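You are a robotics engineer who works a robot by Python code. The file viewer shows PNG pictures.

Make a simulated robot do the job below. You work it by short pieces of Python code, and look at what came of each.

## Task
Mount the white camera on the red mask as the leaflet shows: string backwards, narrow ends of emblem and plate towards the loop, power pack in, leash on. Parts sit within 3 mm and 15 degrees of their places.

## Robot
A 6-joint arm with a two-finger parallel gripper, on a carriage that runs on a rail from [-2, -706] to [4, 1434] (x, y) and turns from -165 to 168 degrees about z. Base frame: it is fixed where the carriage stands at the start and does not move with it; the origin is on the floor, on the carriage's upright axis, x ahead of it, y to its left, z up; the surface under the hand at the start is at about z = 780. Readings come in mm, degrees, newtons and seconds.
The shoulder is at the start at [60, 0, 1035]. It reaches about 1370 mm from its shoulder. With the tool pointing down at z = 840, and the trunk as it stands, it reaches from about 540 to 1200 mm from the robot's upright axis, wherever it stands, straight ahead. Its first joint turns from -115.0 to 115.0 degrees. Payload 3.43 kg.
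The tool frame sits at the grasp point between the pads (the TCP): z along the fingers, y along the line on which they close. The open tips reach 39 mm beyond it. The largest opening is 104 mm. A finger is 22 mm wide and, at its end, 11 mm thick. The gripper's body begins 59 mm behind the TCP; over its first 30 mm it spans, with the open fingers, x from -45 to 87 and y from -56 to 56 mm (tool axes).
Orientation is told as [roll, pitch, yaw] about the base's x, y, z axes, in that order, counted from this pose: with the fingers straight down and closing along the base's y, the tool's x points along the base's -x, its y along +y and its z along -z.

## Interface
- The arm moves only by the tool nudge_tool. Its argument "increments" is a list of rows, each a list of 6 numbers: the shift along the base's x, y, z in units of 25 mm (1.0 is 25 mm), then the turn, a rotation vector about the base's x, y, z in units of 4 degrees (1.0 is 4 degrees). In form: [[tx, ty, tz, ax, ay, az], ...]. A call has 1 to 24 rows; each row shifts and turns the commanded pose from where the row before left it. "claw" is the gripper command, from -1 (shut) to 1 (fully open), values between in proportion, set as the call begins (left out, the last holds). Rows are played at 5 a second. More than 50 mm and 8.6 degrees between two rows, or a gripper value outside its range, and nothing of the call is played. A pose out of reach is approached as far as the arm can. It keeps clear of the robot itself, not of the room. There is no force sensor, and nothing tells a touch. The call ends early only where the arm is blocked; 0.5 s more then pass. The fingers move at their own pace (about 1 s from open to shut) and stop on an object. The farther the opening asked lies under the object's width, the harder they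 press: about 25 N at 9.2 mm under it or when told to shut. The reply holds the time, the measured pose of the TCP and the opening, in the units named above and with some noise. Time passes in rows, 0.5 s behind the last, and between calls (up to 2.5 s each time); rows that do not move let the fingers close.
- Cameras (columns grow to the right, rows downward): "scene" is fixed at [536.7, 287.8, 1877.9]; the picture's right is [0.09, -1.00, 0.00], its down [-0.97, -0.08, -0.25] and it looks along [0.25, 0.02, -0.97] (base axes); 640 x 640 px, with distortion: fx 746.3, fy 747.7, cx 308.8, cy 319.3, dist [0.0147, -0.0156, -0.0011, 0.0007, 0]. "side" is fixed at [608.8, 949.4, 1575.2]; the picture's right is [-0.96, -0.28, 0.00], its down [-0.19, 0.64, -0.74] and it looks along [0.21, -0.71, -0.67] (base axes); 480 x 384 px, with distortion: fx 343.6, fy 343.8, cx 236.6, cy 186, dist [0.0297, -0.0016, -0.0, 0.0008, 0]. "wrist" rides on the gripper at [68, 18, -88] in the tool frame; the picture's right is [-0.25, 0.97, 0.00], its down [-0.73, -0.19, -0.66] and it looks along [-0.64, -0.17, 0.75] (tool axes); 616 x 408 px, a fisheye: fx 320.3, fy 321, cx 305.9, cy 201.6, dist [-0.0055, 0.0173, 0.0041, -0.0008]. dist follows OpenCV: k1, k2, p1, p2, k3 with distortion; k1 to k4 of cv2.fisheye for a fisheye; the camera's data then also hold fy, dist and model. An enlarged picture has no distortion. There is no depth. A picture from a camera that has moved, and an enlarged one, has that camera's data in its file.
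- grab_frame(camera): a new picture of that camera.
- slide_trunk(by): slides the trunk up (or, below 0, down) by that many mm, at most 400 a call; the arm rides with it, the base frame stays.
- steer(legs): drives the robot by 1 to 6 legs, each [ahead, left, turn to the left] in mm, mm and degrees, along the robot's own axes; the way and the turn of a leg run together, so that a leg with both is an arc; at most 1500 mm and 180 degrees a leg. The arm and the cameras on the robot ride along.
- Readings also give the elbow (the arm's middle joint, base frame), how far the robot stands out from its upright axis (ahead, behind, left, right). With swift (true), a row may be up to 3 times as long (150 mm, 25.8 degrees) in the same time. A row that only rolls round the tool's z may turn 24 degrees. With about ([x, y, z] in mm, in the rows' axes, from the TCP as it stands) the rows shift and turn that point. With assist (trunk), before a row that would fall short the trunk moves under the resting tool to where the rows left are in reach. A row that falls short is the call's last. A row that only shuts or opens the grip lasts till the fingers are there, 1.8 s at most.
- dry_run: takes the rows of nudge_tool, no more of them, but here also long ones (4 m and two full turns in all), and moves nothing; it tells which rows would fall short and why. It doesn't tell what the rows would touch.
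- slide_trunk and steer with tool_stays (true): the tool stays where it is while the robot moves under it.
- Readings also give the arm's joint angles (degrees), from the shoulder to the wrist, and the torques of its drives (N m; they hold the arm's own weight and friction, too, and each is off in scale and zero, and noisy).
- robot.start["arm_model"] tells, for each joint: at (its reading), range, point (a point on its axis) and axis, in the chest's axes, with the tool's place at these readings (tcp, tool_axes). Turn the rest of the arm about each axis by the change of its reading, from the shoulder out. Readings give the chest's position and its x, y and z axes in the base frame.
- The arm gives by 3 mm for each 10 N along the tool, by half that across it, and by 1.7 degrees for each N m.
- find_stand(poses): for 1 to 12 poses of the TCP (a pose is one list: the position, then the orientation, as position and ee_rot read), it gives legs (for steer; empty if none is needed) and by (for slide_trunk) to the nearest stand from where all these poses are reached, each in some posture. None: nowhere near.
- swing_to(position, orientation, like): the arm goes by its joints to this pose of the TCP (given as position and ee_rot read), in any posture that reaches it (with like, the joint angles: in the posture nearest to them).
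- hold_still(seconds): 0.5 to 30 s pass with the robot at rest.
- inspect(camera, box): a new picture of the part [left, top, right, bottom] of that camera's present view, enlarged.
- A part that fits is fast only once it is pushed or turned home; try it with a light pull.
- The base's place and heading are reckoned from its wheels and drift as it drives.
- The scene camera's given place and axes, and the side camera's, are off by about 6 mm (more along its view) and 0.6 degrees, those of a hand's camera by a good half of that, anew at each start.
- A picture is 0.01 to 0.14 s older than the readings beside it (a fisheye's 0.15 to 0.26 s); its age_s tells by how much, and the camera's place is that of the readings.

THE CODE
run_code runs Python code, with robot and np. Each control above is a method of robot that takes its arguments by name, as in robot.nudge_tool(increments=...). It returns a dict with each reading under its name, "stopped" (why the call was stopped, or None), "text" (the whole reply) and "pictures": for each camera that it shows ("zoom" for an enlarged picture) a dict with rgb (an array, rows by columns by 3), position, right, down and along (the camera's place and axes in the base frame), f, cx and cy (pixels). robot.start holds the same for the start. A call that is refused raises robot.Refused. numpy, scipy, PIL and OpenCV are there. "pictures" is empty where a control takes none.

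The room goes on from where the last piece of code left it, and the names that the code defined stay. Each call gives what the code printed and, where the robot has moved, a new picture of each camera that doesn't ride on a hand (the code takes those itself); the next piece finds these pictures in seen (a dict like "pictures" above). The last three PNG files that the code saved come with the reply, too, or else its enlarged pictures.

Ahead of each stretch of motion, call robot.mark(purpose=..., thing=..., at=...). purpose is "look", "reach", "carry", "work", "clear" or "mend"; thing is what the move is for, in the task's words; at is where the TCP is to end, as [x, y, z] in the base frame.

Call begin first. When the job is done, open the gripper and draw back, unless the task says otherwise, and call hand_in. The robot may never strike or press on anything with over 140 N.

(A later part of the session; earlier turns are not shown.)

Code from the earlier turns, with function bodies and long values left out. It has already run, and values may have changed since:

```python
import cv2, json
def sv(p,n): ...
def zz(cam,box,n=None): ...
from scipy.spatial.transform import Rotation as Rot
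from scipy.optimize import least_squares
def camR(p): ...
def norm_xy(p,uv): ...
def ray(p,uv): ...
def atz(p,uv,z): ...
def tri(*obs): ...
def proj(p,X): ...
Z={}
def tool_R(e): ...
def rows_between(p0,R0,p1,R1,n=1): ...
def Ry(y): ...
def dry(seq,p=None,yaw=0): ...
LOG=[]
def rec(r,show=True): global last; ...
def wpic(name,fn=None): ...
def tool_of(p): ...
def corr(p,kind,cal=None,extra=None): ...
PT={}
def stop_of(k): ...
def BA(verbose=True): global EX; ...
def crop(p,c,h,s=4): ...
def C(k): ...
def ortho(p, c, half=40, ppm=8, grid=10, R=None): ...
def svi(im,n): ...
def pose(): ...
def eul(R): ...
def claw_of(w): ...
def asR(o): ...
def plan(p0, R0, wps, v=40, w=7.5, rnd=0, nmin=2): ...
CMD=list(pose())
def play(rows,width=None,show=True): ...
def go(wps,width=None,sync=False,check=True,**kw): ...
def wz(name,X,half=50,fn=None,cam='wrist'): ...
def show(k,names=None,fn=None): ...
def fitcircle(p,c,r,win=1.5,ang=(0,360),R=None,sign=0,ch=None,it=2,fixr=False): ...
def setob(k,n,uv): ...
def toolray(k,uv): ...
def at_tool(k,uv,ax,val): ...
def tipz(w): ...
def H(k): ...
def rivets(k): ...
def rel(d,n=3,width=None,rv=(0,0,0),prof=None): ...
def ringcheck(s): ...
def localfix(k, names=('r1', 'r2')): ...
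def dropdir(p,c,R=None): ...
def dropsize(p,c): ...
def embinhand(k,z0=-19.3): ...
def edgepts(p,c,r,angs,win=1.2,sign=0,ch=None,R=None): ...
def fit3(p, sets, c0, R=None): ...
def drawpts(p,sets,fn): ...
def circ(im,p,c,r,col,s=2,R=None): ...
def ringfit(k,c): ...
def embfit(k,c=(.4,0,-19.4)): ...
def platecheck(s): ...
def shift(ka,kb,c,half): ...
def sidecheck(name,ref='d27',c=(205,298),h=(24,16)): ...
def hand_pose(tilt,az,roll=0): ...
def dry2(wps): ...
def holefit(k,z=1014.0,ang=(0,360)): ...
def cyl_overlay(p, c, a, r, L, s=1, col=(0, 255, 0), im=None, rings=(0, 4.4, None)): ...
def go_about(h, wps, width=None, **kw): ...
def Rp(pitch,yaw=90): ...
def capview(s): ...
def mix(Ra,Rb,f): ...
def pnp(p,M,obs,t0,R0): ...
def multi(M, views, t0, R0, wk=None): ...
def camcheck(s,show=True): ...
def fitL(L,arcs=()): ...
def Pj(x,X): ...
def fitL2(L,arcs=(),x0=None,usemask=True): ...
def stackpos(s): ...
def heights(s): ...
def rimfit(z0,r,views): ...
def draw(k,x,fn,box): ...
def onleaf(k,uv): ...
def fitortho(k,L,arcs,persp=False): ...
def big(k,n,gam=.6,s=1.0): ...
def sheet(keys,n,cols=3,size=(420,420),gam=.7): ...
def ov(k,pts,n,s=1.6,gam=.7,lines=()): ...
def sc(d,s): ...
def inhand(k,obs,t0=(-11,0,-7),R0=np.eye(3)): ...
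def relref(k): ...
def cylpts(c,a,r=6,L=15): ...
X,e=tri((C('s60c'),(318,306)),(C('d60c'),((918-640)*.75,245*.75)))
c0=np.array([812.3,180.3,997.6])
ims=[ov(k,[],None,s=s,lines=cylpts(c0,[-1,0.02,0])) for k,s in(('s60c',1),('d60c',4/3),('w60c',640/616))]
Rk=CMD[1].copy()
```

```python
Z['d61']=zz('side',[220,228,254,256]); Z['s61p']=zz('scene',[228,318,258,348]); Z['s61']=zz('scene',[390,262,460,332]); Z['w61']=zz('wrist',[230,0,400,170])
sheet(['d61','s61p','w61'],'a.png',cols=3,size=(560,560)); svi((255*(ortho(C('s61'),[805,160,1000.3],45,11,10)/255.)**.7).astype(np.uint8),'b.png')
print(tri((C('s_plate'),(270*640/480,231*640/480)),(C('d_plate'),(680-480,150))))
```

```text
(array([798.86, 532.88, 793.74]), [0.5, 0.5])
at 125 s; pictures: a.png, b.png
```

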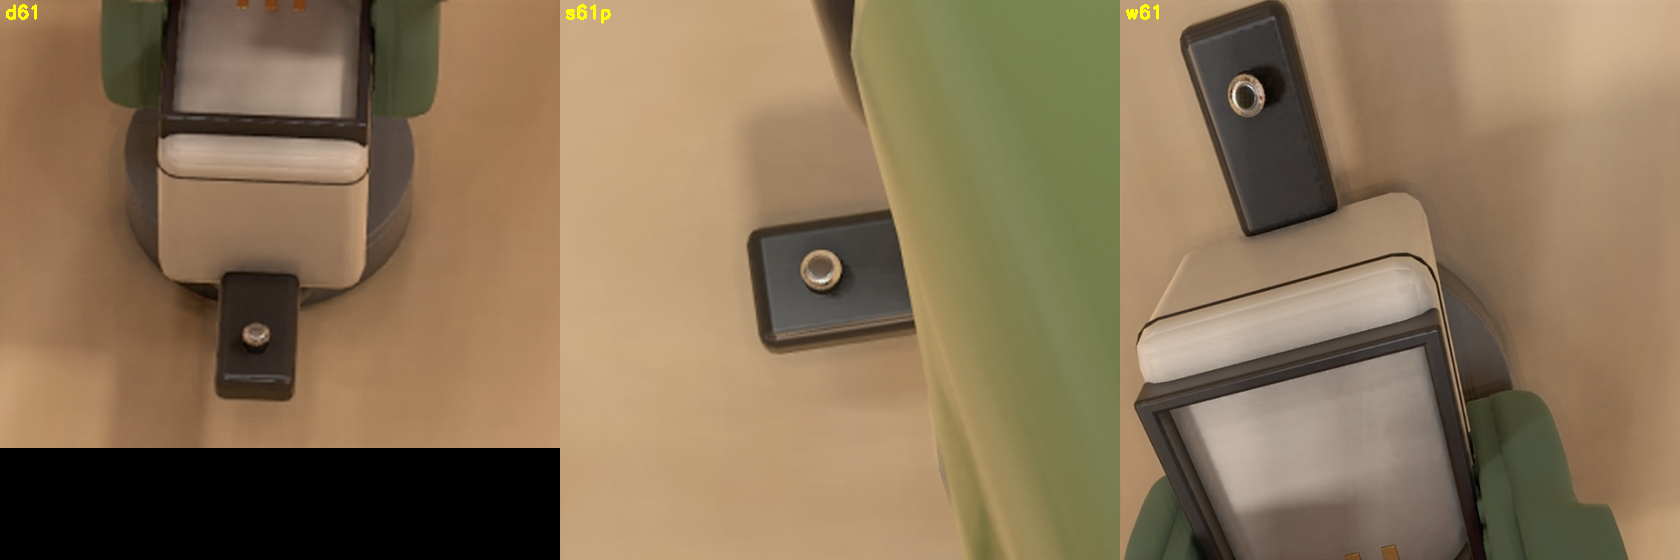

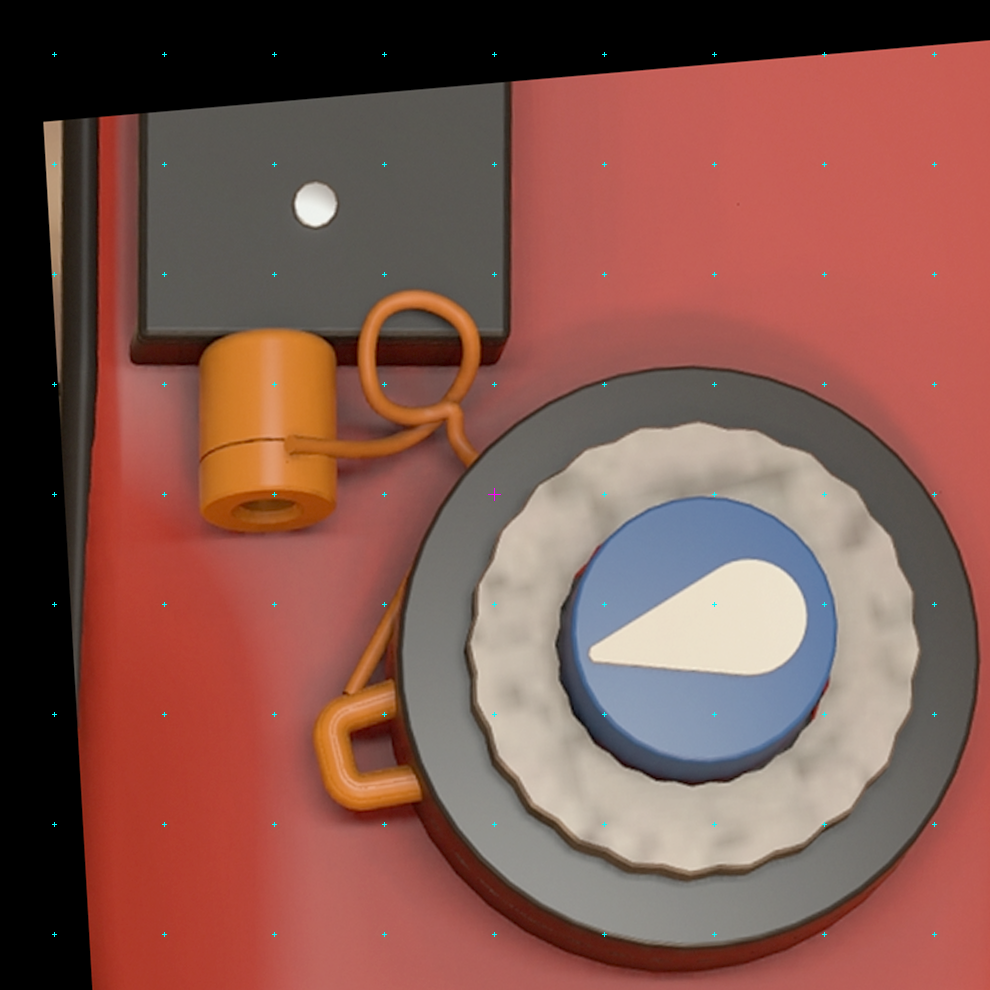

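```python
print(tri((C('s61p'),((821-560)*640/560,269*640/560)),(C('d61'),(256*480/560,334*480/560))))
print(tri((C('s57c'),(175/1.6,798/1.6)),(C('d57a'),((1075-640)*.75,224*.75))))
print([ (l['clock'],l['position'],l['joint torques']) for l in LOG if 47<l['clock']<52])
```

```text
(array([778.46, 393.82, 808.66]), [0.0, 0.0])
(array([ 765.42,  187.93, 1028.  ]), [0.2, 0.2])
[(48.3, [797.6, 530.2, 856.3], [1.44, -68.25, 0.77, -9.01, 0.2, -0.28, -0.3]), (49.7, [798.8, 531.7, 815.0], [1.96, -69.69, 0.4, -9.31, 0.17, -0.07, -0.38]), (50.7, [798.8, 531.6, 815.1], [2.62, -68.79, 0.79, -9.15, 0.17, -0.03, -0.28])]
at 125 s; pictures: none, as the robot has not moved
```

```python
robot.mark(purpose='clear',thing='white camera and plate',at=[790,345,905])
play([[0,0,-.02,0,0,0],[0]*6]+[[0,0,z/25,0,0,0] for z in(12,24,25)],width=50)
robot.mark(purpose='mend',thing='leash cap',at=[807.5,181.5,1034])
go([([795,335,1050],Ry(-50)),([808.8,183,1075],Ry(-3)),([808.8,183,1034],Ry(0))],width=17,v=42,rnd=.6)
Z['w62']=zz('wrist',[240,130,380,270]); Z['d62']=zz('side',[236,130,266,154]); Z['s62']=zz('scene',[385,262,445,322]); wpic('w62f','b.png')
sheet(['w62','d62','s62'],'a.png',cols=3,size=(620,620))
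```

```text
t 126.7 pos [789.9, 342.8, 904.8] rot [0.4, 0.4, -76.5] w 50.5 stop None 
  q [1.7, 45.1, 0.0, 103.8, 0.5, 30.8, 99.4] tq [1.48, -57.63, -0.26, -7.86, 0.18, -0.02, -0.25]
  cam-pose [789.47 342.94 904.74] [  0.19   0.17 -76.58] lag(cmd-is) [1.53 3.06 0.26] [-0.21  0.15 -0.42]
13 rows
t 129.7 pos [806.8, 180.8, 1034.8] rot [0.4, 0.2, 0.5] w 16.5 stop None 
  q [13.5, 35.4, 0.0, 104.5, 0.7, 40.2, 10.6] tq [1.23, -52.59, 0.56, -10.72, -0.01, -0.12, -0.36]
  cam-pose [ 805.63  179.63 1035.86] [0.37 0.11 0.31] lag(cmd-is) [ 3.17  3.37 -1.86] [-0.37 -0.11 -0.31]
at 130 s; pictures: scene, side, b.png, a.png
```

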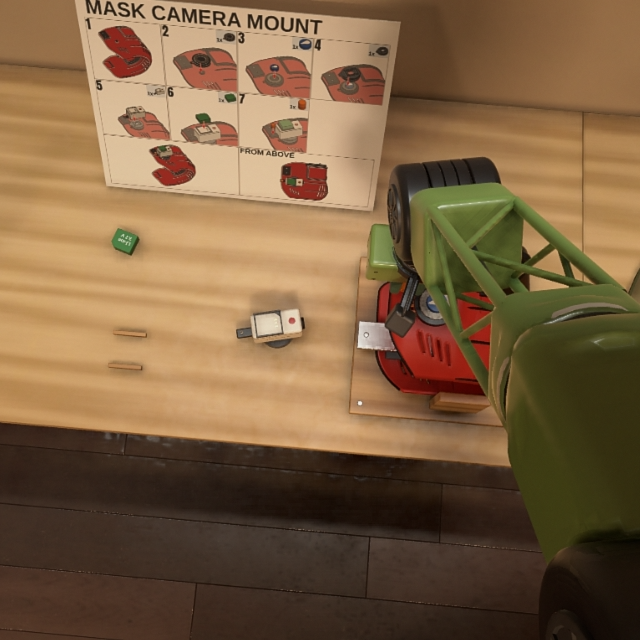

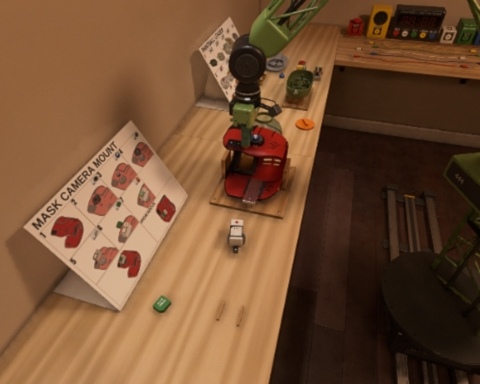

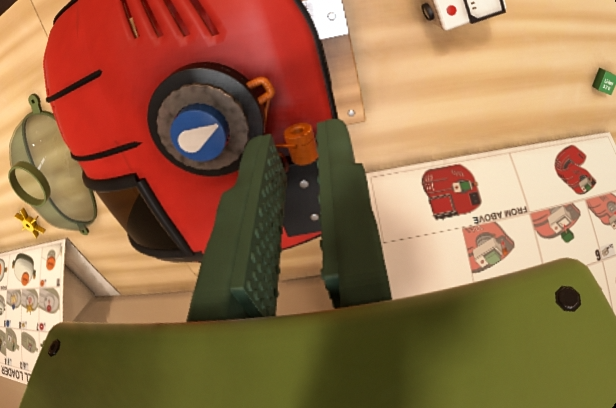

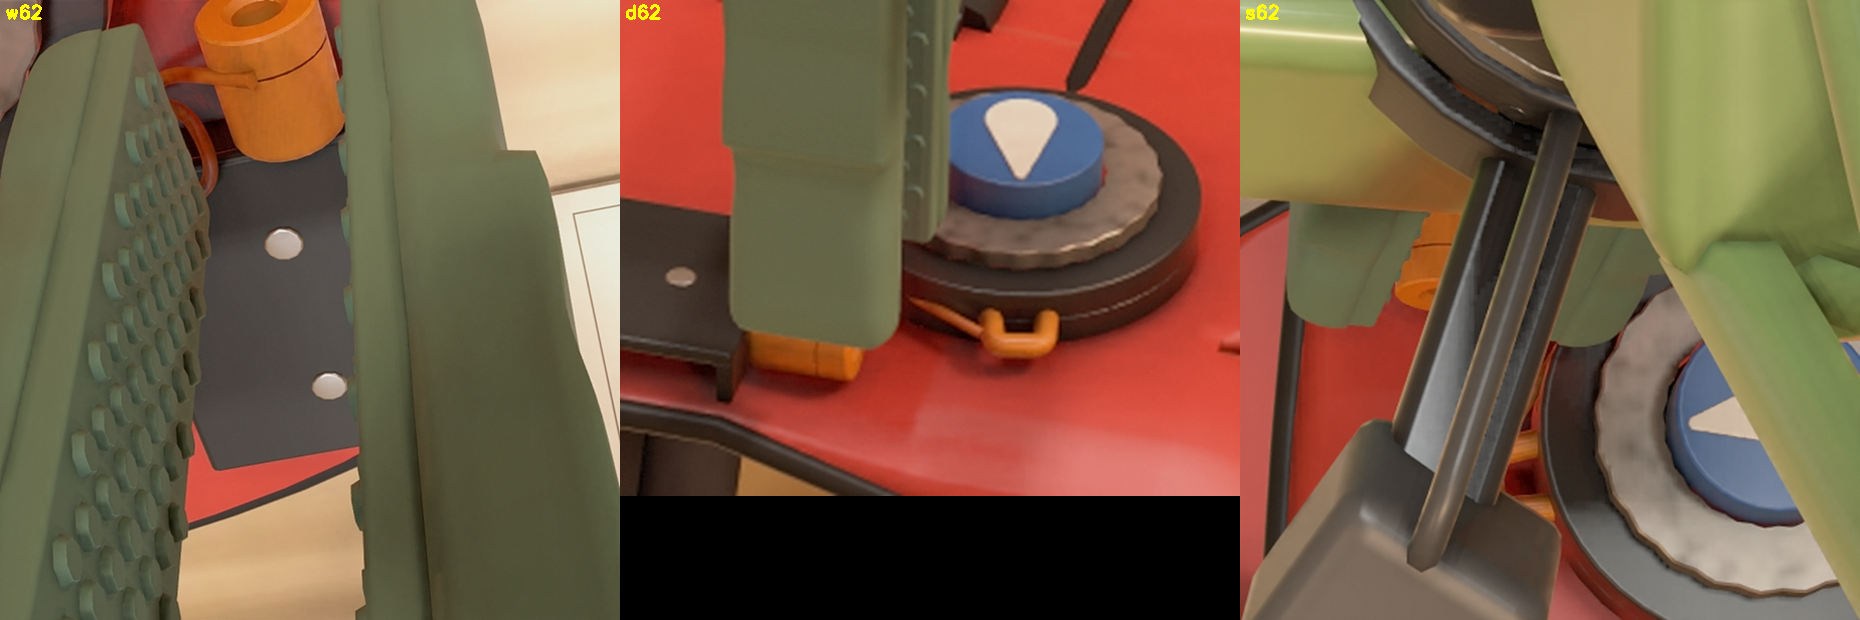

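```python
def handfix(k,extra=(),names=('r1','r2'),win=2.0,show=True):
    # extra: [(picture key, point, uv)]; gives the true TCP
    obs=[]
    if names:
        p=C(k)
        for n in names:
            c,rr,er=fitcircle(p,PT[n],2.0,win=1.8,sign=-1,it=3); obs.append((k,PT[n],proj(p,c)[0]))
            if show: print(' ',n,(c-PT[n]).round(2),round(rr,2),round(er,2))
    obs+=list(extra)
    def f(x):
        out=[x[:3]/1.5,x[3:]/.12]
        for kk,X,uv in obs:
            q=C(kk); t,_=tool_of(Z[kk]); Rr=Rot.from_rotvec(np.radians(x[3:])).as_matrix(); q['position']=t+Rr@(q['position']-t)+x[:3]
            for a in('right','down','along'): q[a]=Rr@q[a]
            out.append((proj(q,X)[0]-uv)/(q['f']/np.linalg.norm(X-q['position']))/.15)
        return np.concatenate(out)
    s=least_squares(f,np.zeros(6)); t,_=tool_of(Z[obs[0][0]]); 
    if show: print('  fix',s.x.round(2),'res',np.abs(s.fun[6:]).max().round(1),'TCP',(t+s.x[:3]).round(2),'lag',(CMD[0]-t-s.x[:3]).round(2))
    return t+s.x[:3]
Z['w62r']=zz('wrist',[140,55,270,185]); p=C('w62r')
c,rr,er=fitcircle(p,[790.25,142.2,1008.6]+np.array([-1,-1,0]),11.8,win=2.5,sign=0,it=3); print(c,rr,er)
c2,rr2,er2=fitcircle(C('s61'),[790.25,142.2,1008.6],11.8,win=1,it=3); print(c2,rr2,er2)
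c3,rr3,er3=fitcircle(C('d60a'),[790.25,142.2,1008.6],11.8,win=1,it=3); print(c3,rr3,er3)
print(tri((C('s61'),proj(C('s61'),c2)[0]),(C('d60a'),proj(C('d60a'),c3)[0])))
Z['w62v']=zz('wrist',[275,160,345,230]); ov('w62v',[PT['r1'],PT['r2']],'a.png',s=1); ov('w62r',[c],'b.png',s=1)
```

```text
[ 789.61  139.73 1008.6 ] 12.080048290902377 0.04848882259825693
[ 790.49  142.18 1008.6 ] 11.832658564078686 0.051525907927388204
[ 790.4   140.88 1008.6 ] 11.953850100929447 0.11744085197845244
(array([ 790.12,  142.35, 1009.65]), [0.1, 0.1])
at 130 s; pictures: a.png, b.png
```

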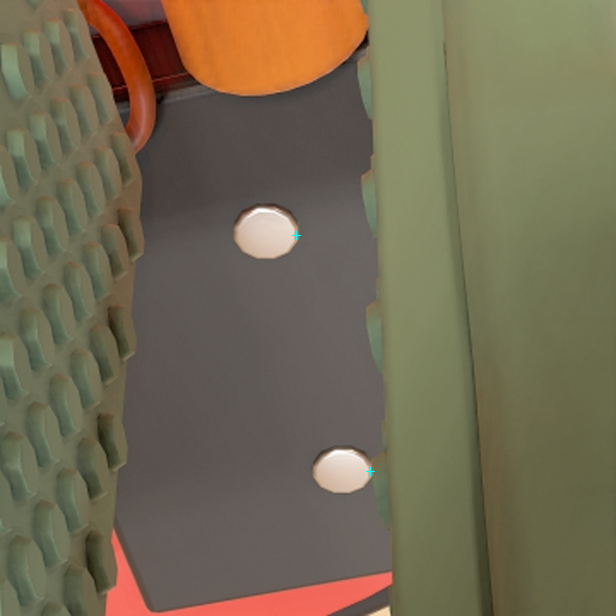

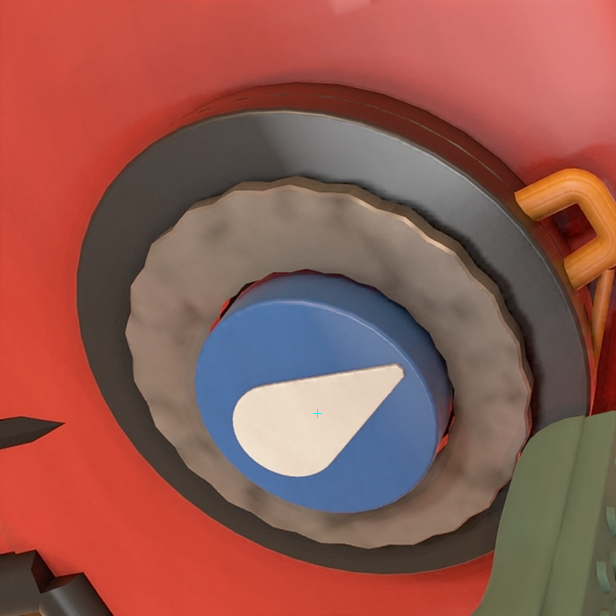

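```python
PT['embtop']=np.array([790.12,142.35,1009.65])
ex=[('w62r',PT['embtop'],proj(C('w62r'),c)[0]),('w62v',PT['r2'],np.array([266,231.5])),('w62v',PT['r1'],np.array([342.5,469.5]))]
T=handfix(None,ex,names=())
print(tri((C('s61'),proj(C('s61'),fitcircle(C('s61'),[790.25,142.2,1000.5],26,win=1,ang=(-60,60))[0])[0]),(C('d60a'),proj(C('d60a'),fitcircle(C('d60a'),[790.25,142.2,1000.5],26,win=1.5,ang=(-160,0),fixr=True)[0])[0])))
```

```text
fix [ 1.23  1.72 -0.6   0.01 -0.01 -0.  ] res 0.2 TCP [ 806.86  181.35 1035.26] lag [ 1.94  1.65 -1.26]
(array([ 790.45,  142.32, 1001.03]), [0.2, 0.2])
at 130 s; pictures: none, as the robot has not moved
```

```python
robot.mark(purpose='mend',thing='leash cap',at=[807,188.7,1024.2])
R_=lambda *d:[float(x)/25 for x in d]+[0,0,0]
play([R_(.2,0,-5),R_(0,0,-4.5),R_(0,.3,-1.6),R_(0,2,0),R_(0,3,0),R_(0,2.8,0),R_(0,1.5,0),R_(0,0,0),R_(0,-2.2,0)])
Z['w63']=zz('wrist',[250,100,350,200]); Z['d63']=zz('side',[236,130,266,154]); Z['w63r']=zz('wrist',[110,55,260,205]); Z['w63v']=zz('wrist',[255,160,345,250]); Z['s63']=zz('scene',[385,262,445,322])
sheet(['w63','d63','w63v','s63'],'a.png',cols=2,size=(620,620))
```

```text
t 131.7 pos [806.8, 186.4, 1026.0] rot [0.0, 0.2, 0.3] w 16.5 stop None 
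  q [12.9, 36.0, 0.0, 104.6, 0.2, 39.5, 11.6] tq [-0.26, -45.28, -0.1, -7.19, 0.75, -0.23, -0.37]
  cam-pose [ 806.93  185.96 1026.71] [ 0.13 -0.04  0.21] lag(cmd-is) [ 2.07  4.44 -3.81] [-0.13  0.04 -0.21]
at 132 s; pictures: scene, side, a.png
```

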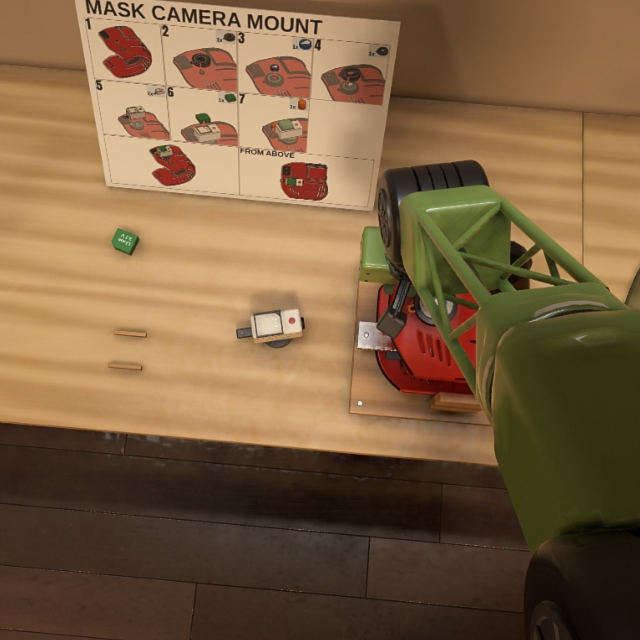

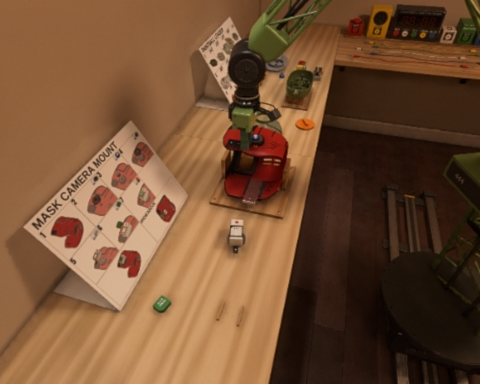

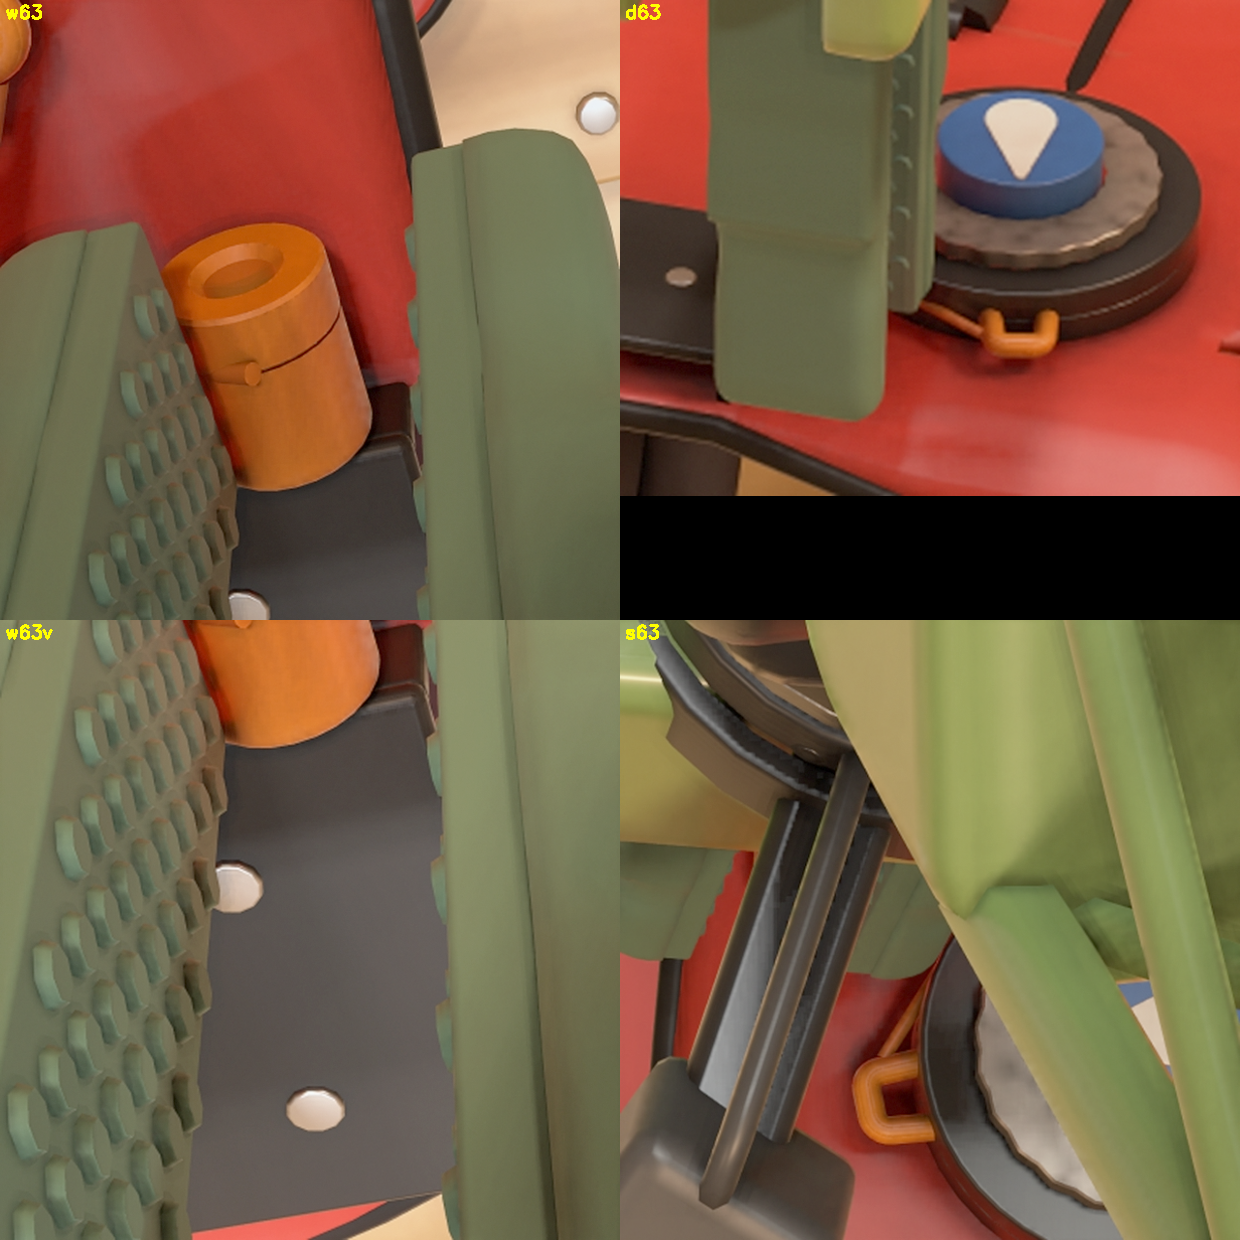

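```python
p=C('w63r'); c,rr,er=fitcircle(p,PT['embtop'],11.85,win=2.5,it=3); print(c,rr,er)
k=616/620
ex=[('w63r',PT['embtop'],proj(p,c)[0]),('w63v',PT['r2'],np.array([234,887-620])*k),('w63v',PT['r1'],np.array([315,1109.5-620])*k)]
T=handfix(None,ex,names=()); dT=T-tool_of(Z['w63'])[0]
def Cfix(k,d):
    q=C(k); q['position']=q['position']+d; return q
q=Cfix('w63',dT)
print('hole',atz(q,np.array([243,271])*k,997.7),'foot',atz(q,np.array([252,374])*k,1005.0))
print('finger corners in hand at z=-22.4',atz(H('w63'),np.array([136,224])*k,-22.4),atz(H('w63'),np.array([413,156])*k,-22.4))
o,d=ray(H('w63'),np.array([136,224])*k); o2,d2=ray(H('w63'),np.array([413,156])*k)
for z in(-20,-22,-24,-26): print(z,atz(H('w63'),np.array([136,224])*k,z),atz(H('w63'),np.array([413,156])*k,z))
print('side: outer finger low corners',[atz(C('d63'),((u-620)*480/620,v*480/620),1003.6) for u,v in((725,403),(872,419))])
```

```text
[ 788.29  142.35 1009.65] 12.373070041073424 0.31335331051524307
  fix [-0.06  2.27  1.16 -0.21  0.51  0.72] res 6.8 TCP [ 806.87  188.22 1027.86] lag [ 2.13  2.18 -4.96]
hole [805.2  183.31 997.7 ] foot [ 808.89  183.17 1005.  ]
finger corners in hand at z=-22.4 [-10.85  -8.89 -22.4 ] [-11.     9.06 -22.4 ]
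-20 [-12.05  -8.26 -20.  ] [-12.19   9.29 -20.  ]
-22 [-11.05  -8.78 -22.  ] [-11.2    9.09 -22.  ]
-24 [-10.05  -9.31 -24.  ] [-10.2   8.9 -24. ]
-26 [ -9.05  -9.83 -26.  ] [ -9.2    8.71 -26.  ]
side: outer finger low corners [array([ 816.07,  207.06, 1003.6 ]), array([ 795.61,  205.14, 1003.6 ])]
at 132 s; pictures: none, as the robot has not moved
```

```python
T=handfix(None,ex[1:],names=()); dT=T-tool_of(Z['w63'])[0]; q=Cfix('w63',dT)
print('hole',atz(q,np.array([243,271])*k,997.7),'foot',atz(q,np.array([252,374])*k,1005.0))
q0=Cfix('w62',np.array([1.23,1.72,-.6])); print('before: hole',atz(q0,np.array([256,14])*k,997.7),'foot',atz(q0,np.array([247,81])*k,1005.0))
im=cv2.resize(Z['w63']['rgb'],None,fx=1.5,fy=1.5,interpolation=cv2.INTER_CUBIC)
hc=atz(q,np.array([243,271])*k,997.7)
for L in cylpts(hc+[7.5,0,0],[-1,0,0],6.2): cv2.polylines(im,[np.round(((proj(q,L)+.5)*1.5-.5)*16).astype(np.int32)],False,(0,255,0),1,cv2.LINE_AA,4)
svi(im,'a.png'); big('w63r','b.png',s=1.3)
```

```text
fix [-0.03  2.86  0.03  0.01 -0.    0.04] res 1.0 TCP [ 806.91  188.82 1026.73] lag [ 2.09  1.58 -3.83]
hole [804.62 184.14 997.7 ] foot [ 808.22  184.02 1005.  ]
before: hole [805.31 180.35 997.7 ] foot [ 808.26  178.77 1005.  ]
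at 132 s; pictures: a.png, b.png
```

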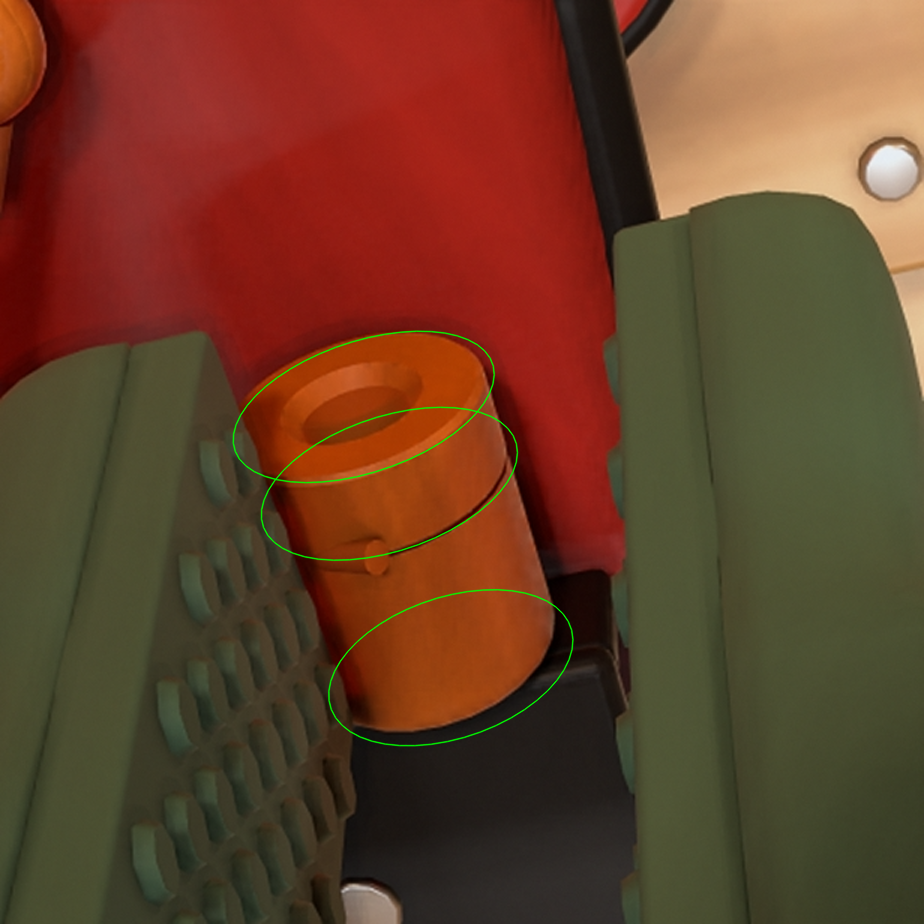

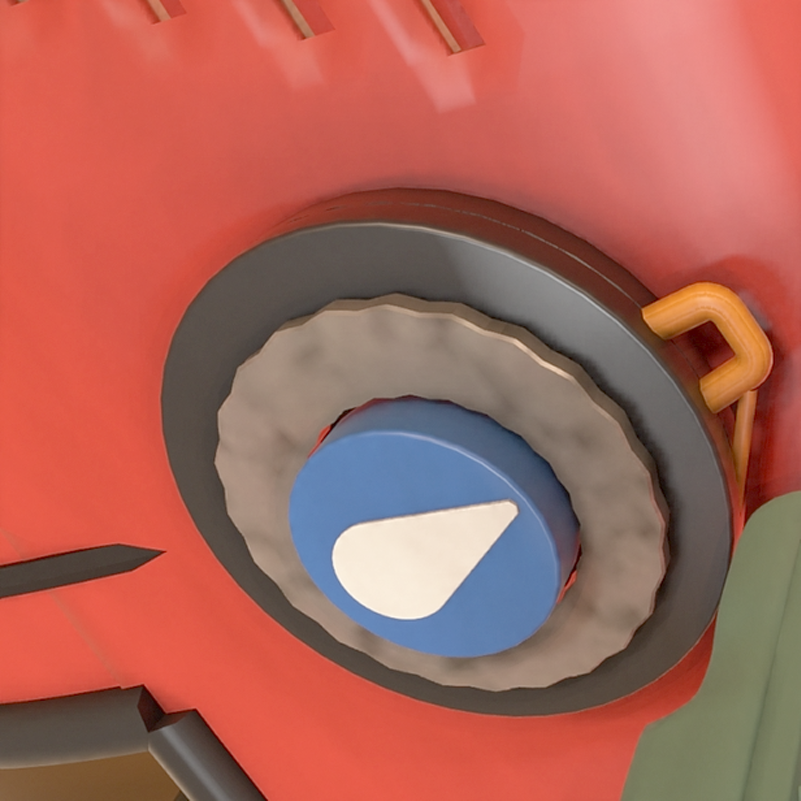

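```python
play([R_(.3,-.3,4.5),R_(.7,-2.9,0),R_(0,0,-3.5),R_(0,0,-3),R_(0,.3,-2)])
Z['w64']=zz('wrist',[250,100,350,200]); Z['d64']=zz('side',[236,130,266,154]); Z['w64r']=zz('wrist',[110,55,260,205]); Z['w64v']=zz('wrist',[255,160,345,250]); Z['s64']=zz('scene',[385,262,445,322])
sheet(['w64','d64','w64v','s64'],'a.png',cols=2,size=(616,616))
```

```text
t 133.0 pos [808.8, 184.2, 1025.7] rot [0.0, 0.3, 0.3] w 14.8 stop None 
  q [13.1, 36.2, 0.0, 104.5, 0.1, 39.6, 11.4] tq [2.37, -40.54, 0.77, -5.8, 0.12, -0.19, -0.47]
  cam-pose [ 808.29  184.7  1026.11] [-0.01  0.08  0.35] lag(cmd-is) [ 1.71  2.8  -7.21] [ 0.01 -0.08 -0.35]
at 133 s; pictures: scene, side, a.png
```

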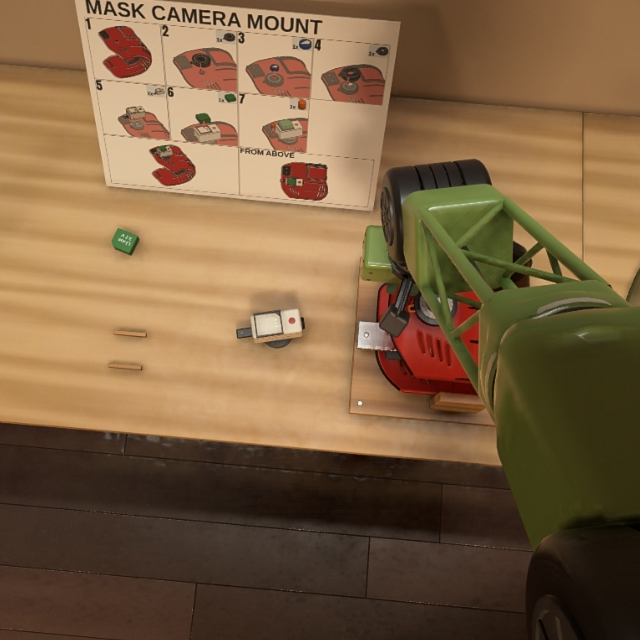

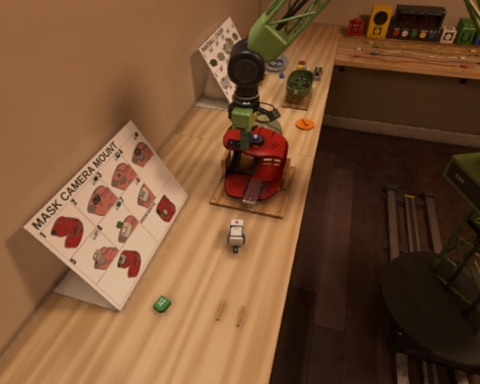

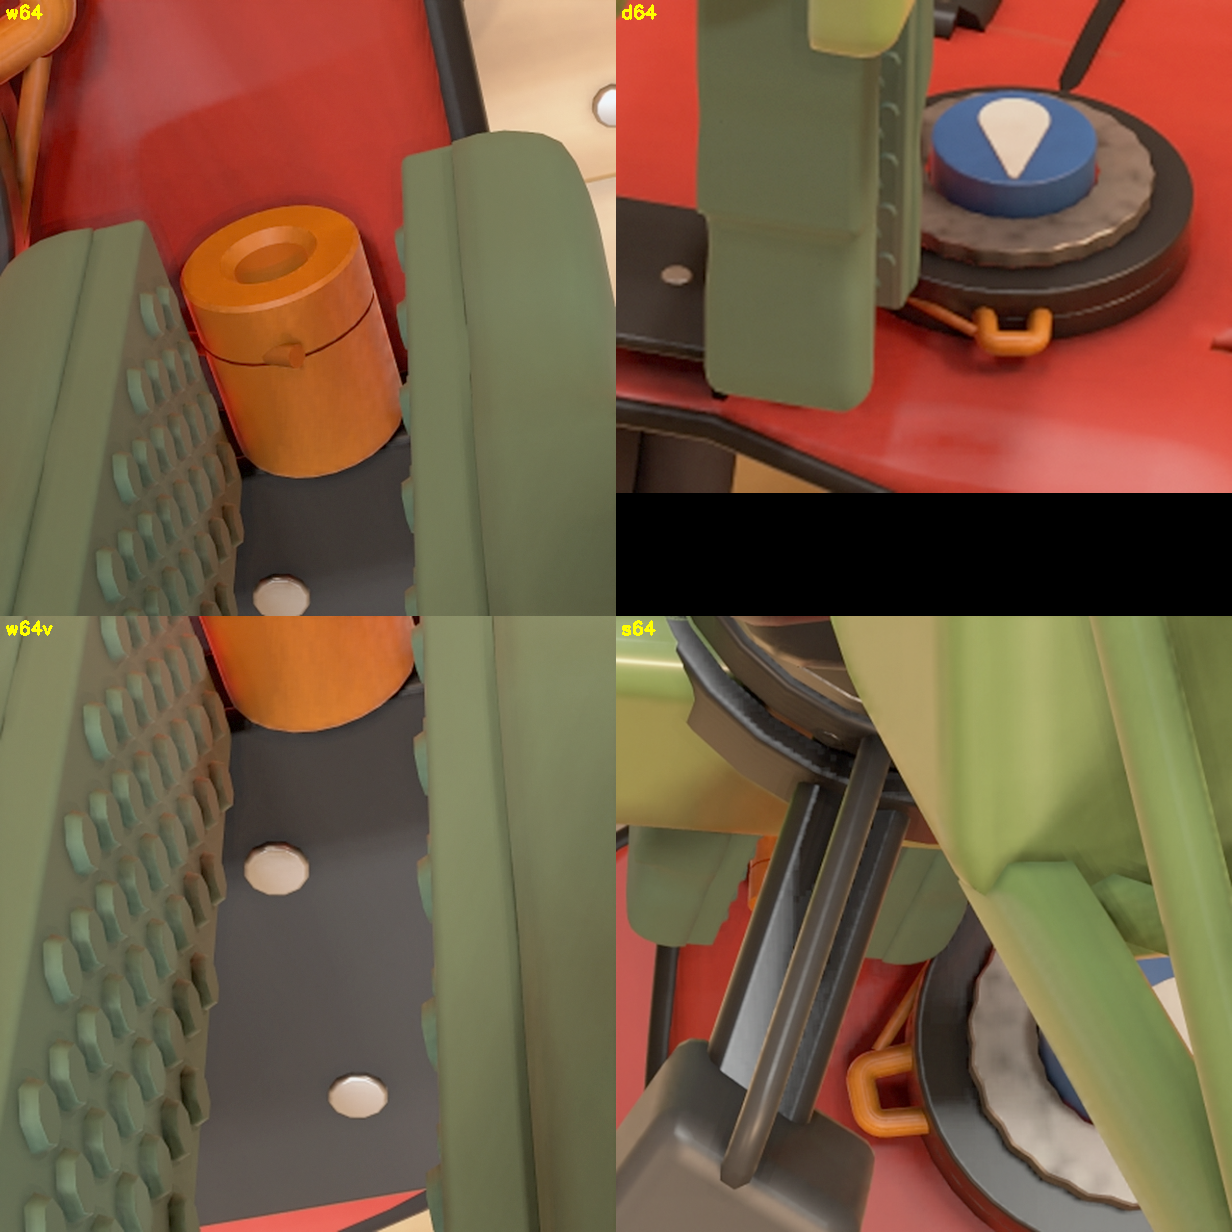

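```python
robot.mark(purpose='mend',thing='leash cap',at=[812.1,190,1031])
go([([810,187.5,1036],Ry(0)),([813.8,191.6,1036],Ry(75)),([813.8,191.6,1031],Ry(89.7))],v=12,w=8,rnd=.4)
r=play([R_(0,0,0)],width=20)
Z['w65']=zz('wrist',[250,80,370,200]); Z['d65']=zz('side',[236,130,266,154]); Z['w65v']=zz('wrist',[160,40,310,190]); Z['s65']=zz('scene',[385,262,445,322])
sheet(['w65','d65','w65v','s65'],'a.png',cols=2,size=(616,616))
```

```text
14 rows
t 136.2 pos [811.9, 189.0, 1029.8] rot [0.3, 0.3, 90.2] w 16.5 stop None 
  q [12.7, 36.0, 0.0, 103.7, -0.4, 40.5, -77.7] tq [2.66, -54.68, 1.03, -10.74, -0.03, 0.07, -0.4]
  cam-pose [ 812.25  188.98 1030.22] [ 0.18  0.19 90.24] lag(cmd-is) [1.55 2.62 0.78] [ 0.19 -0.18 -0.54]
t 136.5 pos [811.8, 188.8, 1029.9] rot [0.3, 0.3, 90.2] w 19.6 stop None 
  q [12.8, 36.0, 0.0, 103.7, -0.4, 40.6, -77.8] tq [1.91, -55.02, 0.61, -10.47, 0.01, 0.14, -0.32]
  cam-pose [ 812.19  188.8  1030.31] [ 0.19  0.19 90.28] lag(cmd-is) [1.61 2.8  0.69] [ 0.19 -0.19 -0.58]
at 137 s; pictures: scene, side, a.png
```

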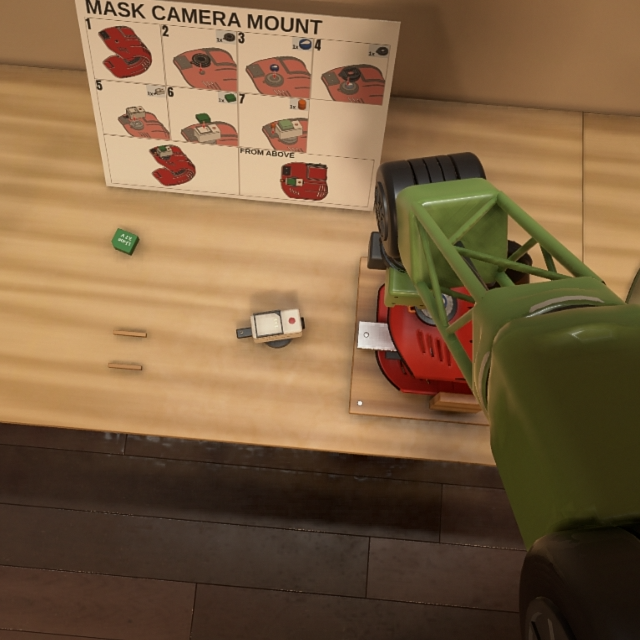

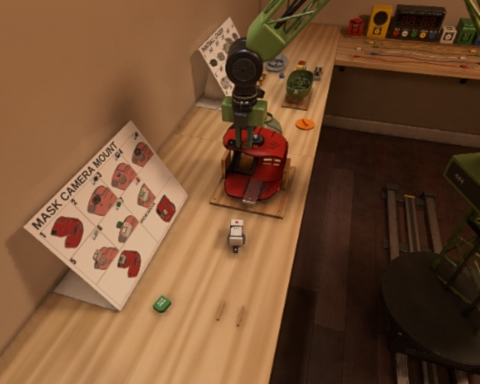

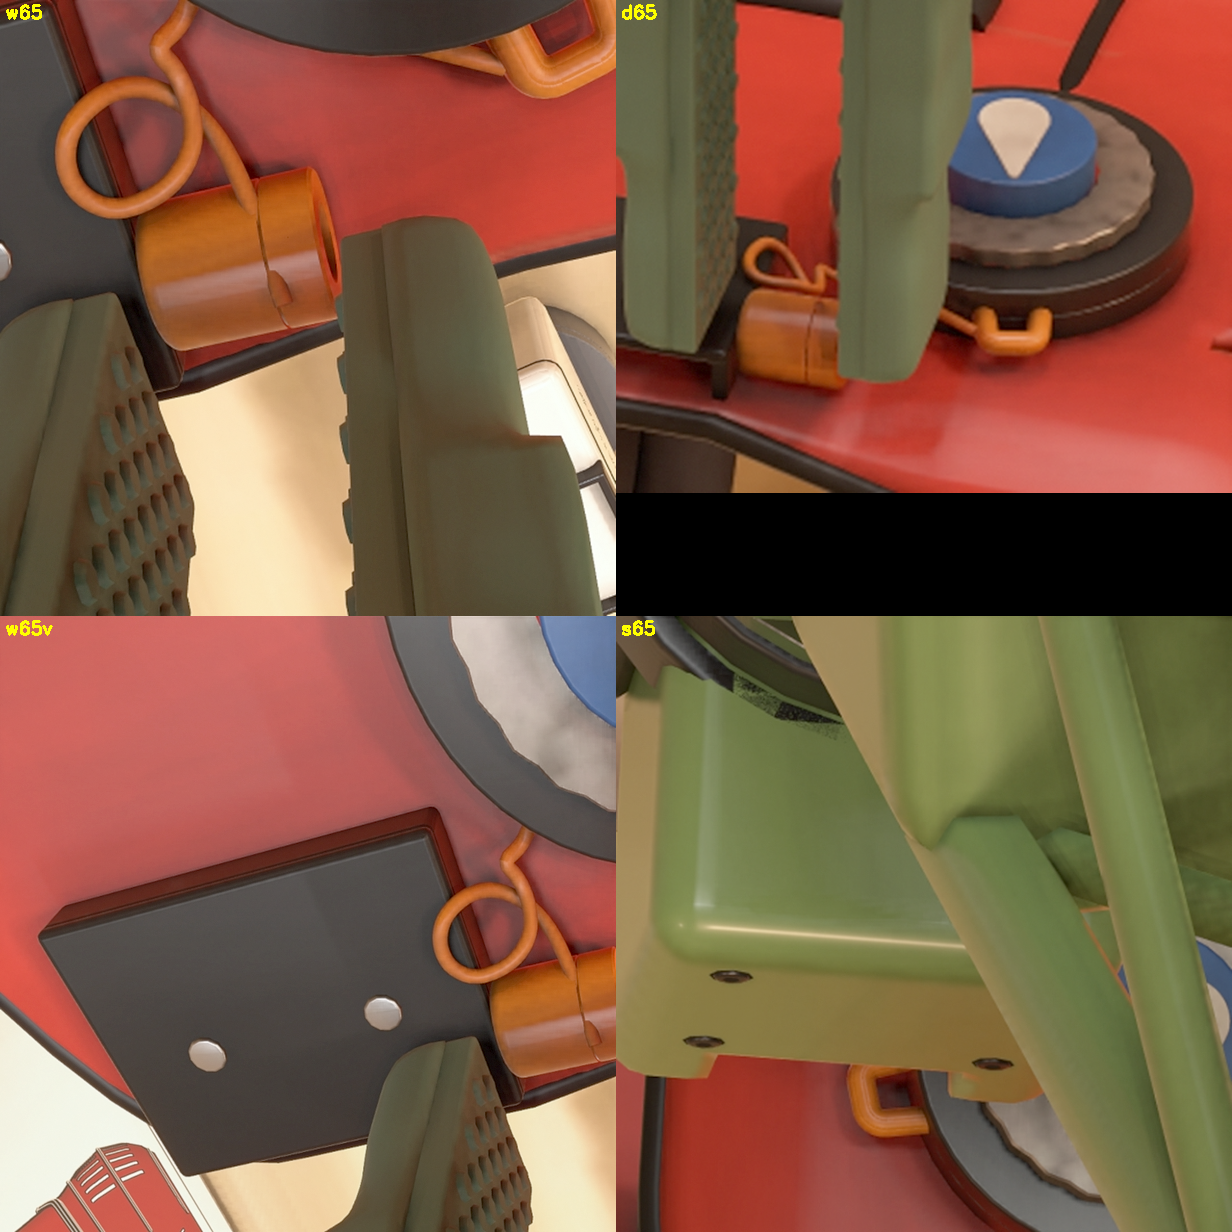

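```python
T=handfix('w65v'); dT=T-tool_of(Z['w65'])[0]; q=Cfix('w65',dT)
print('hole end',atz(q,(327,240),997.7),'top end on block side',atz(q,(150,290),1001))
print('fingers',[atz(H('w65'),uv,-23) for uv in((113,293),(343,237))])
```

```text
r1 [ 0.82 -0.63  0.  ] 2.04 0.05
  r2 [ 0.84 -0.6   0.  ] 2.02 0.05
  fix [-0.84  0.6   0.03  0.    0.    0.  ] res 0.1 TCP [ 811.35  189.4  1030.34] lag [2.45 2.2  0.66]
hole end [804.22 183.2  997.7 ] top end on block side [ 819.05  182.31 1001.  ]
fingers [array([-10.69,  -9.12, -23.  ]), array([-10.8 ,   9.29, -23.  ])]
at 137 s; pictures: none, as the robot has not moved
```

```python
play([R_(.4,.5,-3.5),R_(0,0,-2.5),R_(0,0,-1.0)])
Z['d66a']=zz('side',[236,134,258,152]); Z['w66a']=zz('wrist',[160,40,310,190]); handfix('w66a')
if last['joint torques'][1]<-50.5 and last['position'][2]<1024.2:
    play([R_(0,0,0)],width=0)
Z['w66']=zz('wrist',[250,80,370,200]); Z['d66']=zz('side',[236,134,258,152])
sheet(['d66a','d66','w66'],'a.png',cols=3,size=(616,616))
```

```text
t 137.3 pos [812.9, 187.8, 1026.0] rot [0.1, 0.3, 90.2] w 19.4 stop None 
  q [12.8, 36.4, 0.0, 103.8, -0.4, 40.0, -77.7] tq [2.26, -50.84, 1.05, -9.2, 0.06, 0.02, -0.41]
  cam-pose [ 813.84  189.61 1025.46] [ 0.09  0.18 90.28] lag(cmd-is) [ 0.36  2.49 -1.46] [ 0.18 -0.09 -0.58]
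  r1 [1.92 0.28 0.  ] 2.04 0.05
  r2 [1.9  0.29 0.  ] 2.02 0.05
  fix [-1.74 -0.12 -0.36  0.    0.   -0.  ] res 0.2 TCP [ 812.1  189.5 1025.1] lag [ 2.1  2.6 -1.1]
at 137 s; pictures: scene, side, a.png
```

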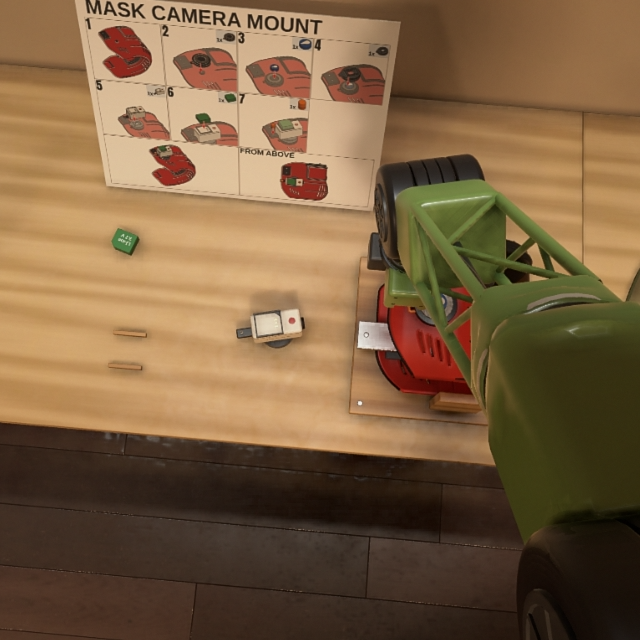

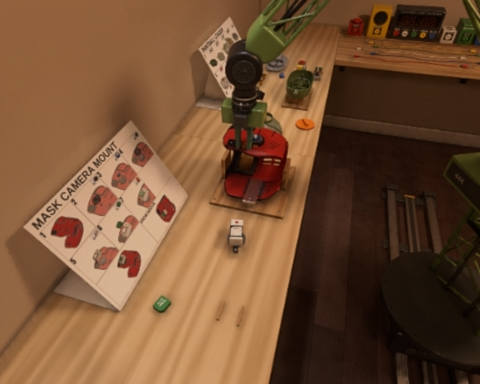

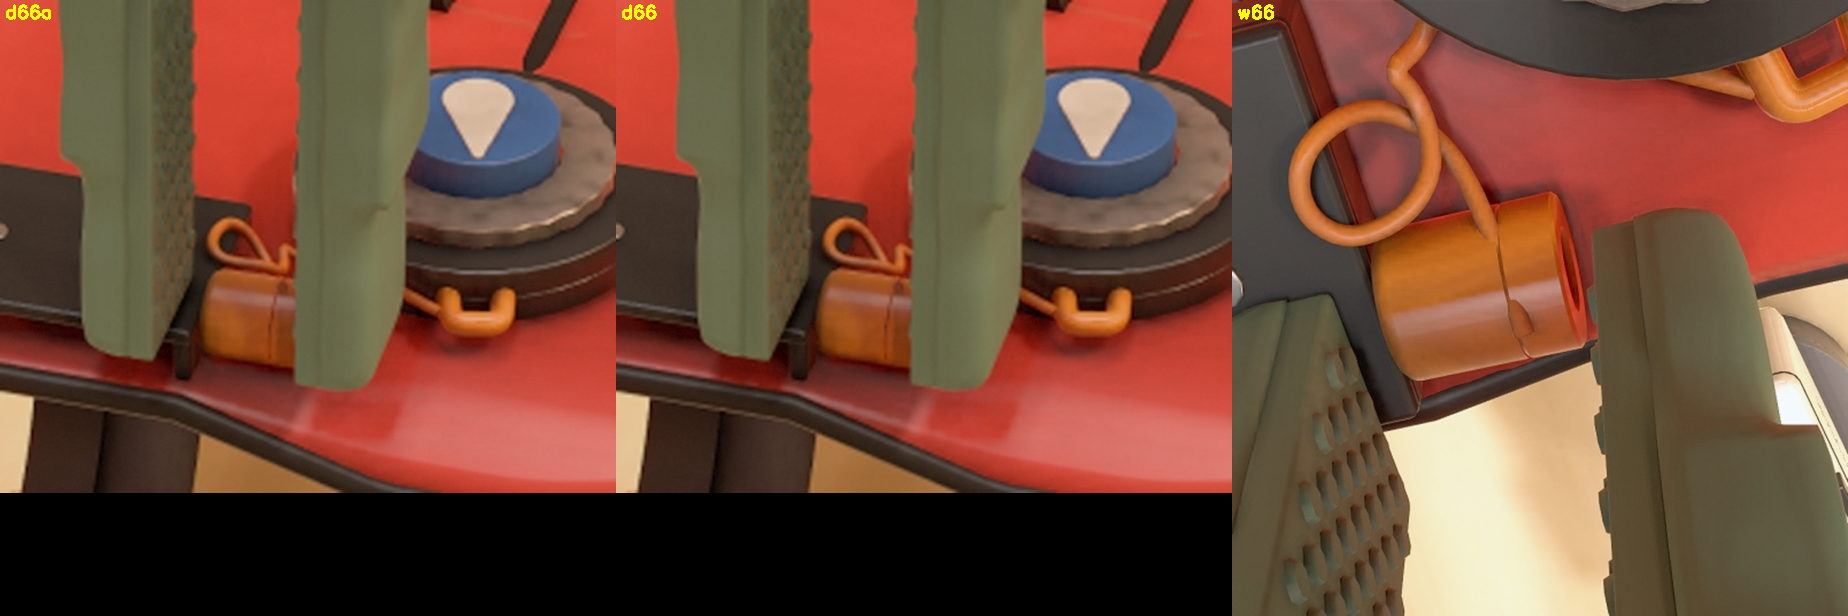

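```python
tipz0=tipz
tipz=lambda w: tipz0(w)+2.0
play([R_(0,0,.3),R_(0,0,0)],width=0)
Z['w67']=zz('wrist',[250,80,370,200]); Z['d67']=zz('side',[236,134,258,152])
if 13<last['gripper_width']<16:
    play([R_(-.5,0,3),R_(0,-1,6),R_(1,-3,6)])
Z['w67b']=zz('wrist',[250,80,370,200]); Z['d67b']=zz('side',[236,130,262,152])
sheet(['w67','d67','w67b','d67b'],'a.png',cols=2,size=(616,616))
```

```text
t 138.3 pos [812.2, 189.1, 1025.0] rot [0.1, 0.3, 90.2] w 15.3 stop None 
  q [12.8, 36.4, 0.0, 104.0, -0.3, 39.8, -77.7] tq [2.94, -52.95, 1.5, -10.97, -0.02, -0.52, -0.44]
  cam-pose [ 812.76  187.24 1025.03] [ 0.13  0.2  90.12] lag(cmd-is) [ 1.44  4.86 -0.73] [ 0.19 -0.13 -0.42]
t 139.4 pos [812.2, 185.0, 1039.0] rot [0.1, 0.3, 90.3] w 15.3 stop None 
  q [13.0, 35.5, 0.0, 103.3, -0.3, 41.2, -78.0] tq [2.0, -55.3, 1.38, -11.32, 0.15, -0.2, -0.36]
  cam-pose [ 814.39  186.29 1037.87] [ 0.04  0.18 90.21] lag(cmd-is) [0.31 1.81 1.43] [ 0.18 -0.04 -0.51]
at 139 s; pictures: scene, side, a.png
```

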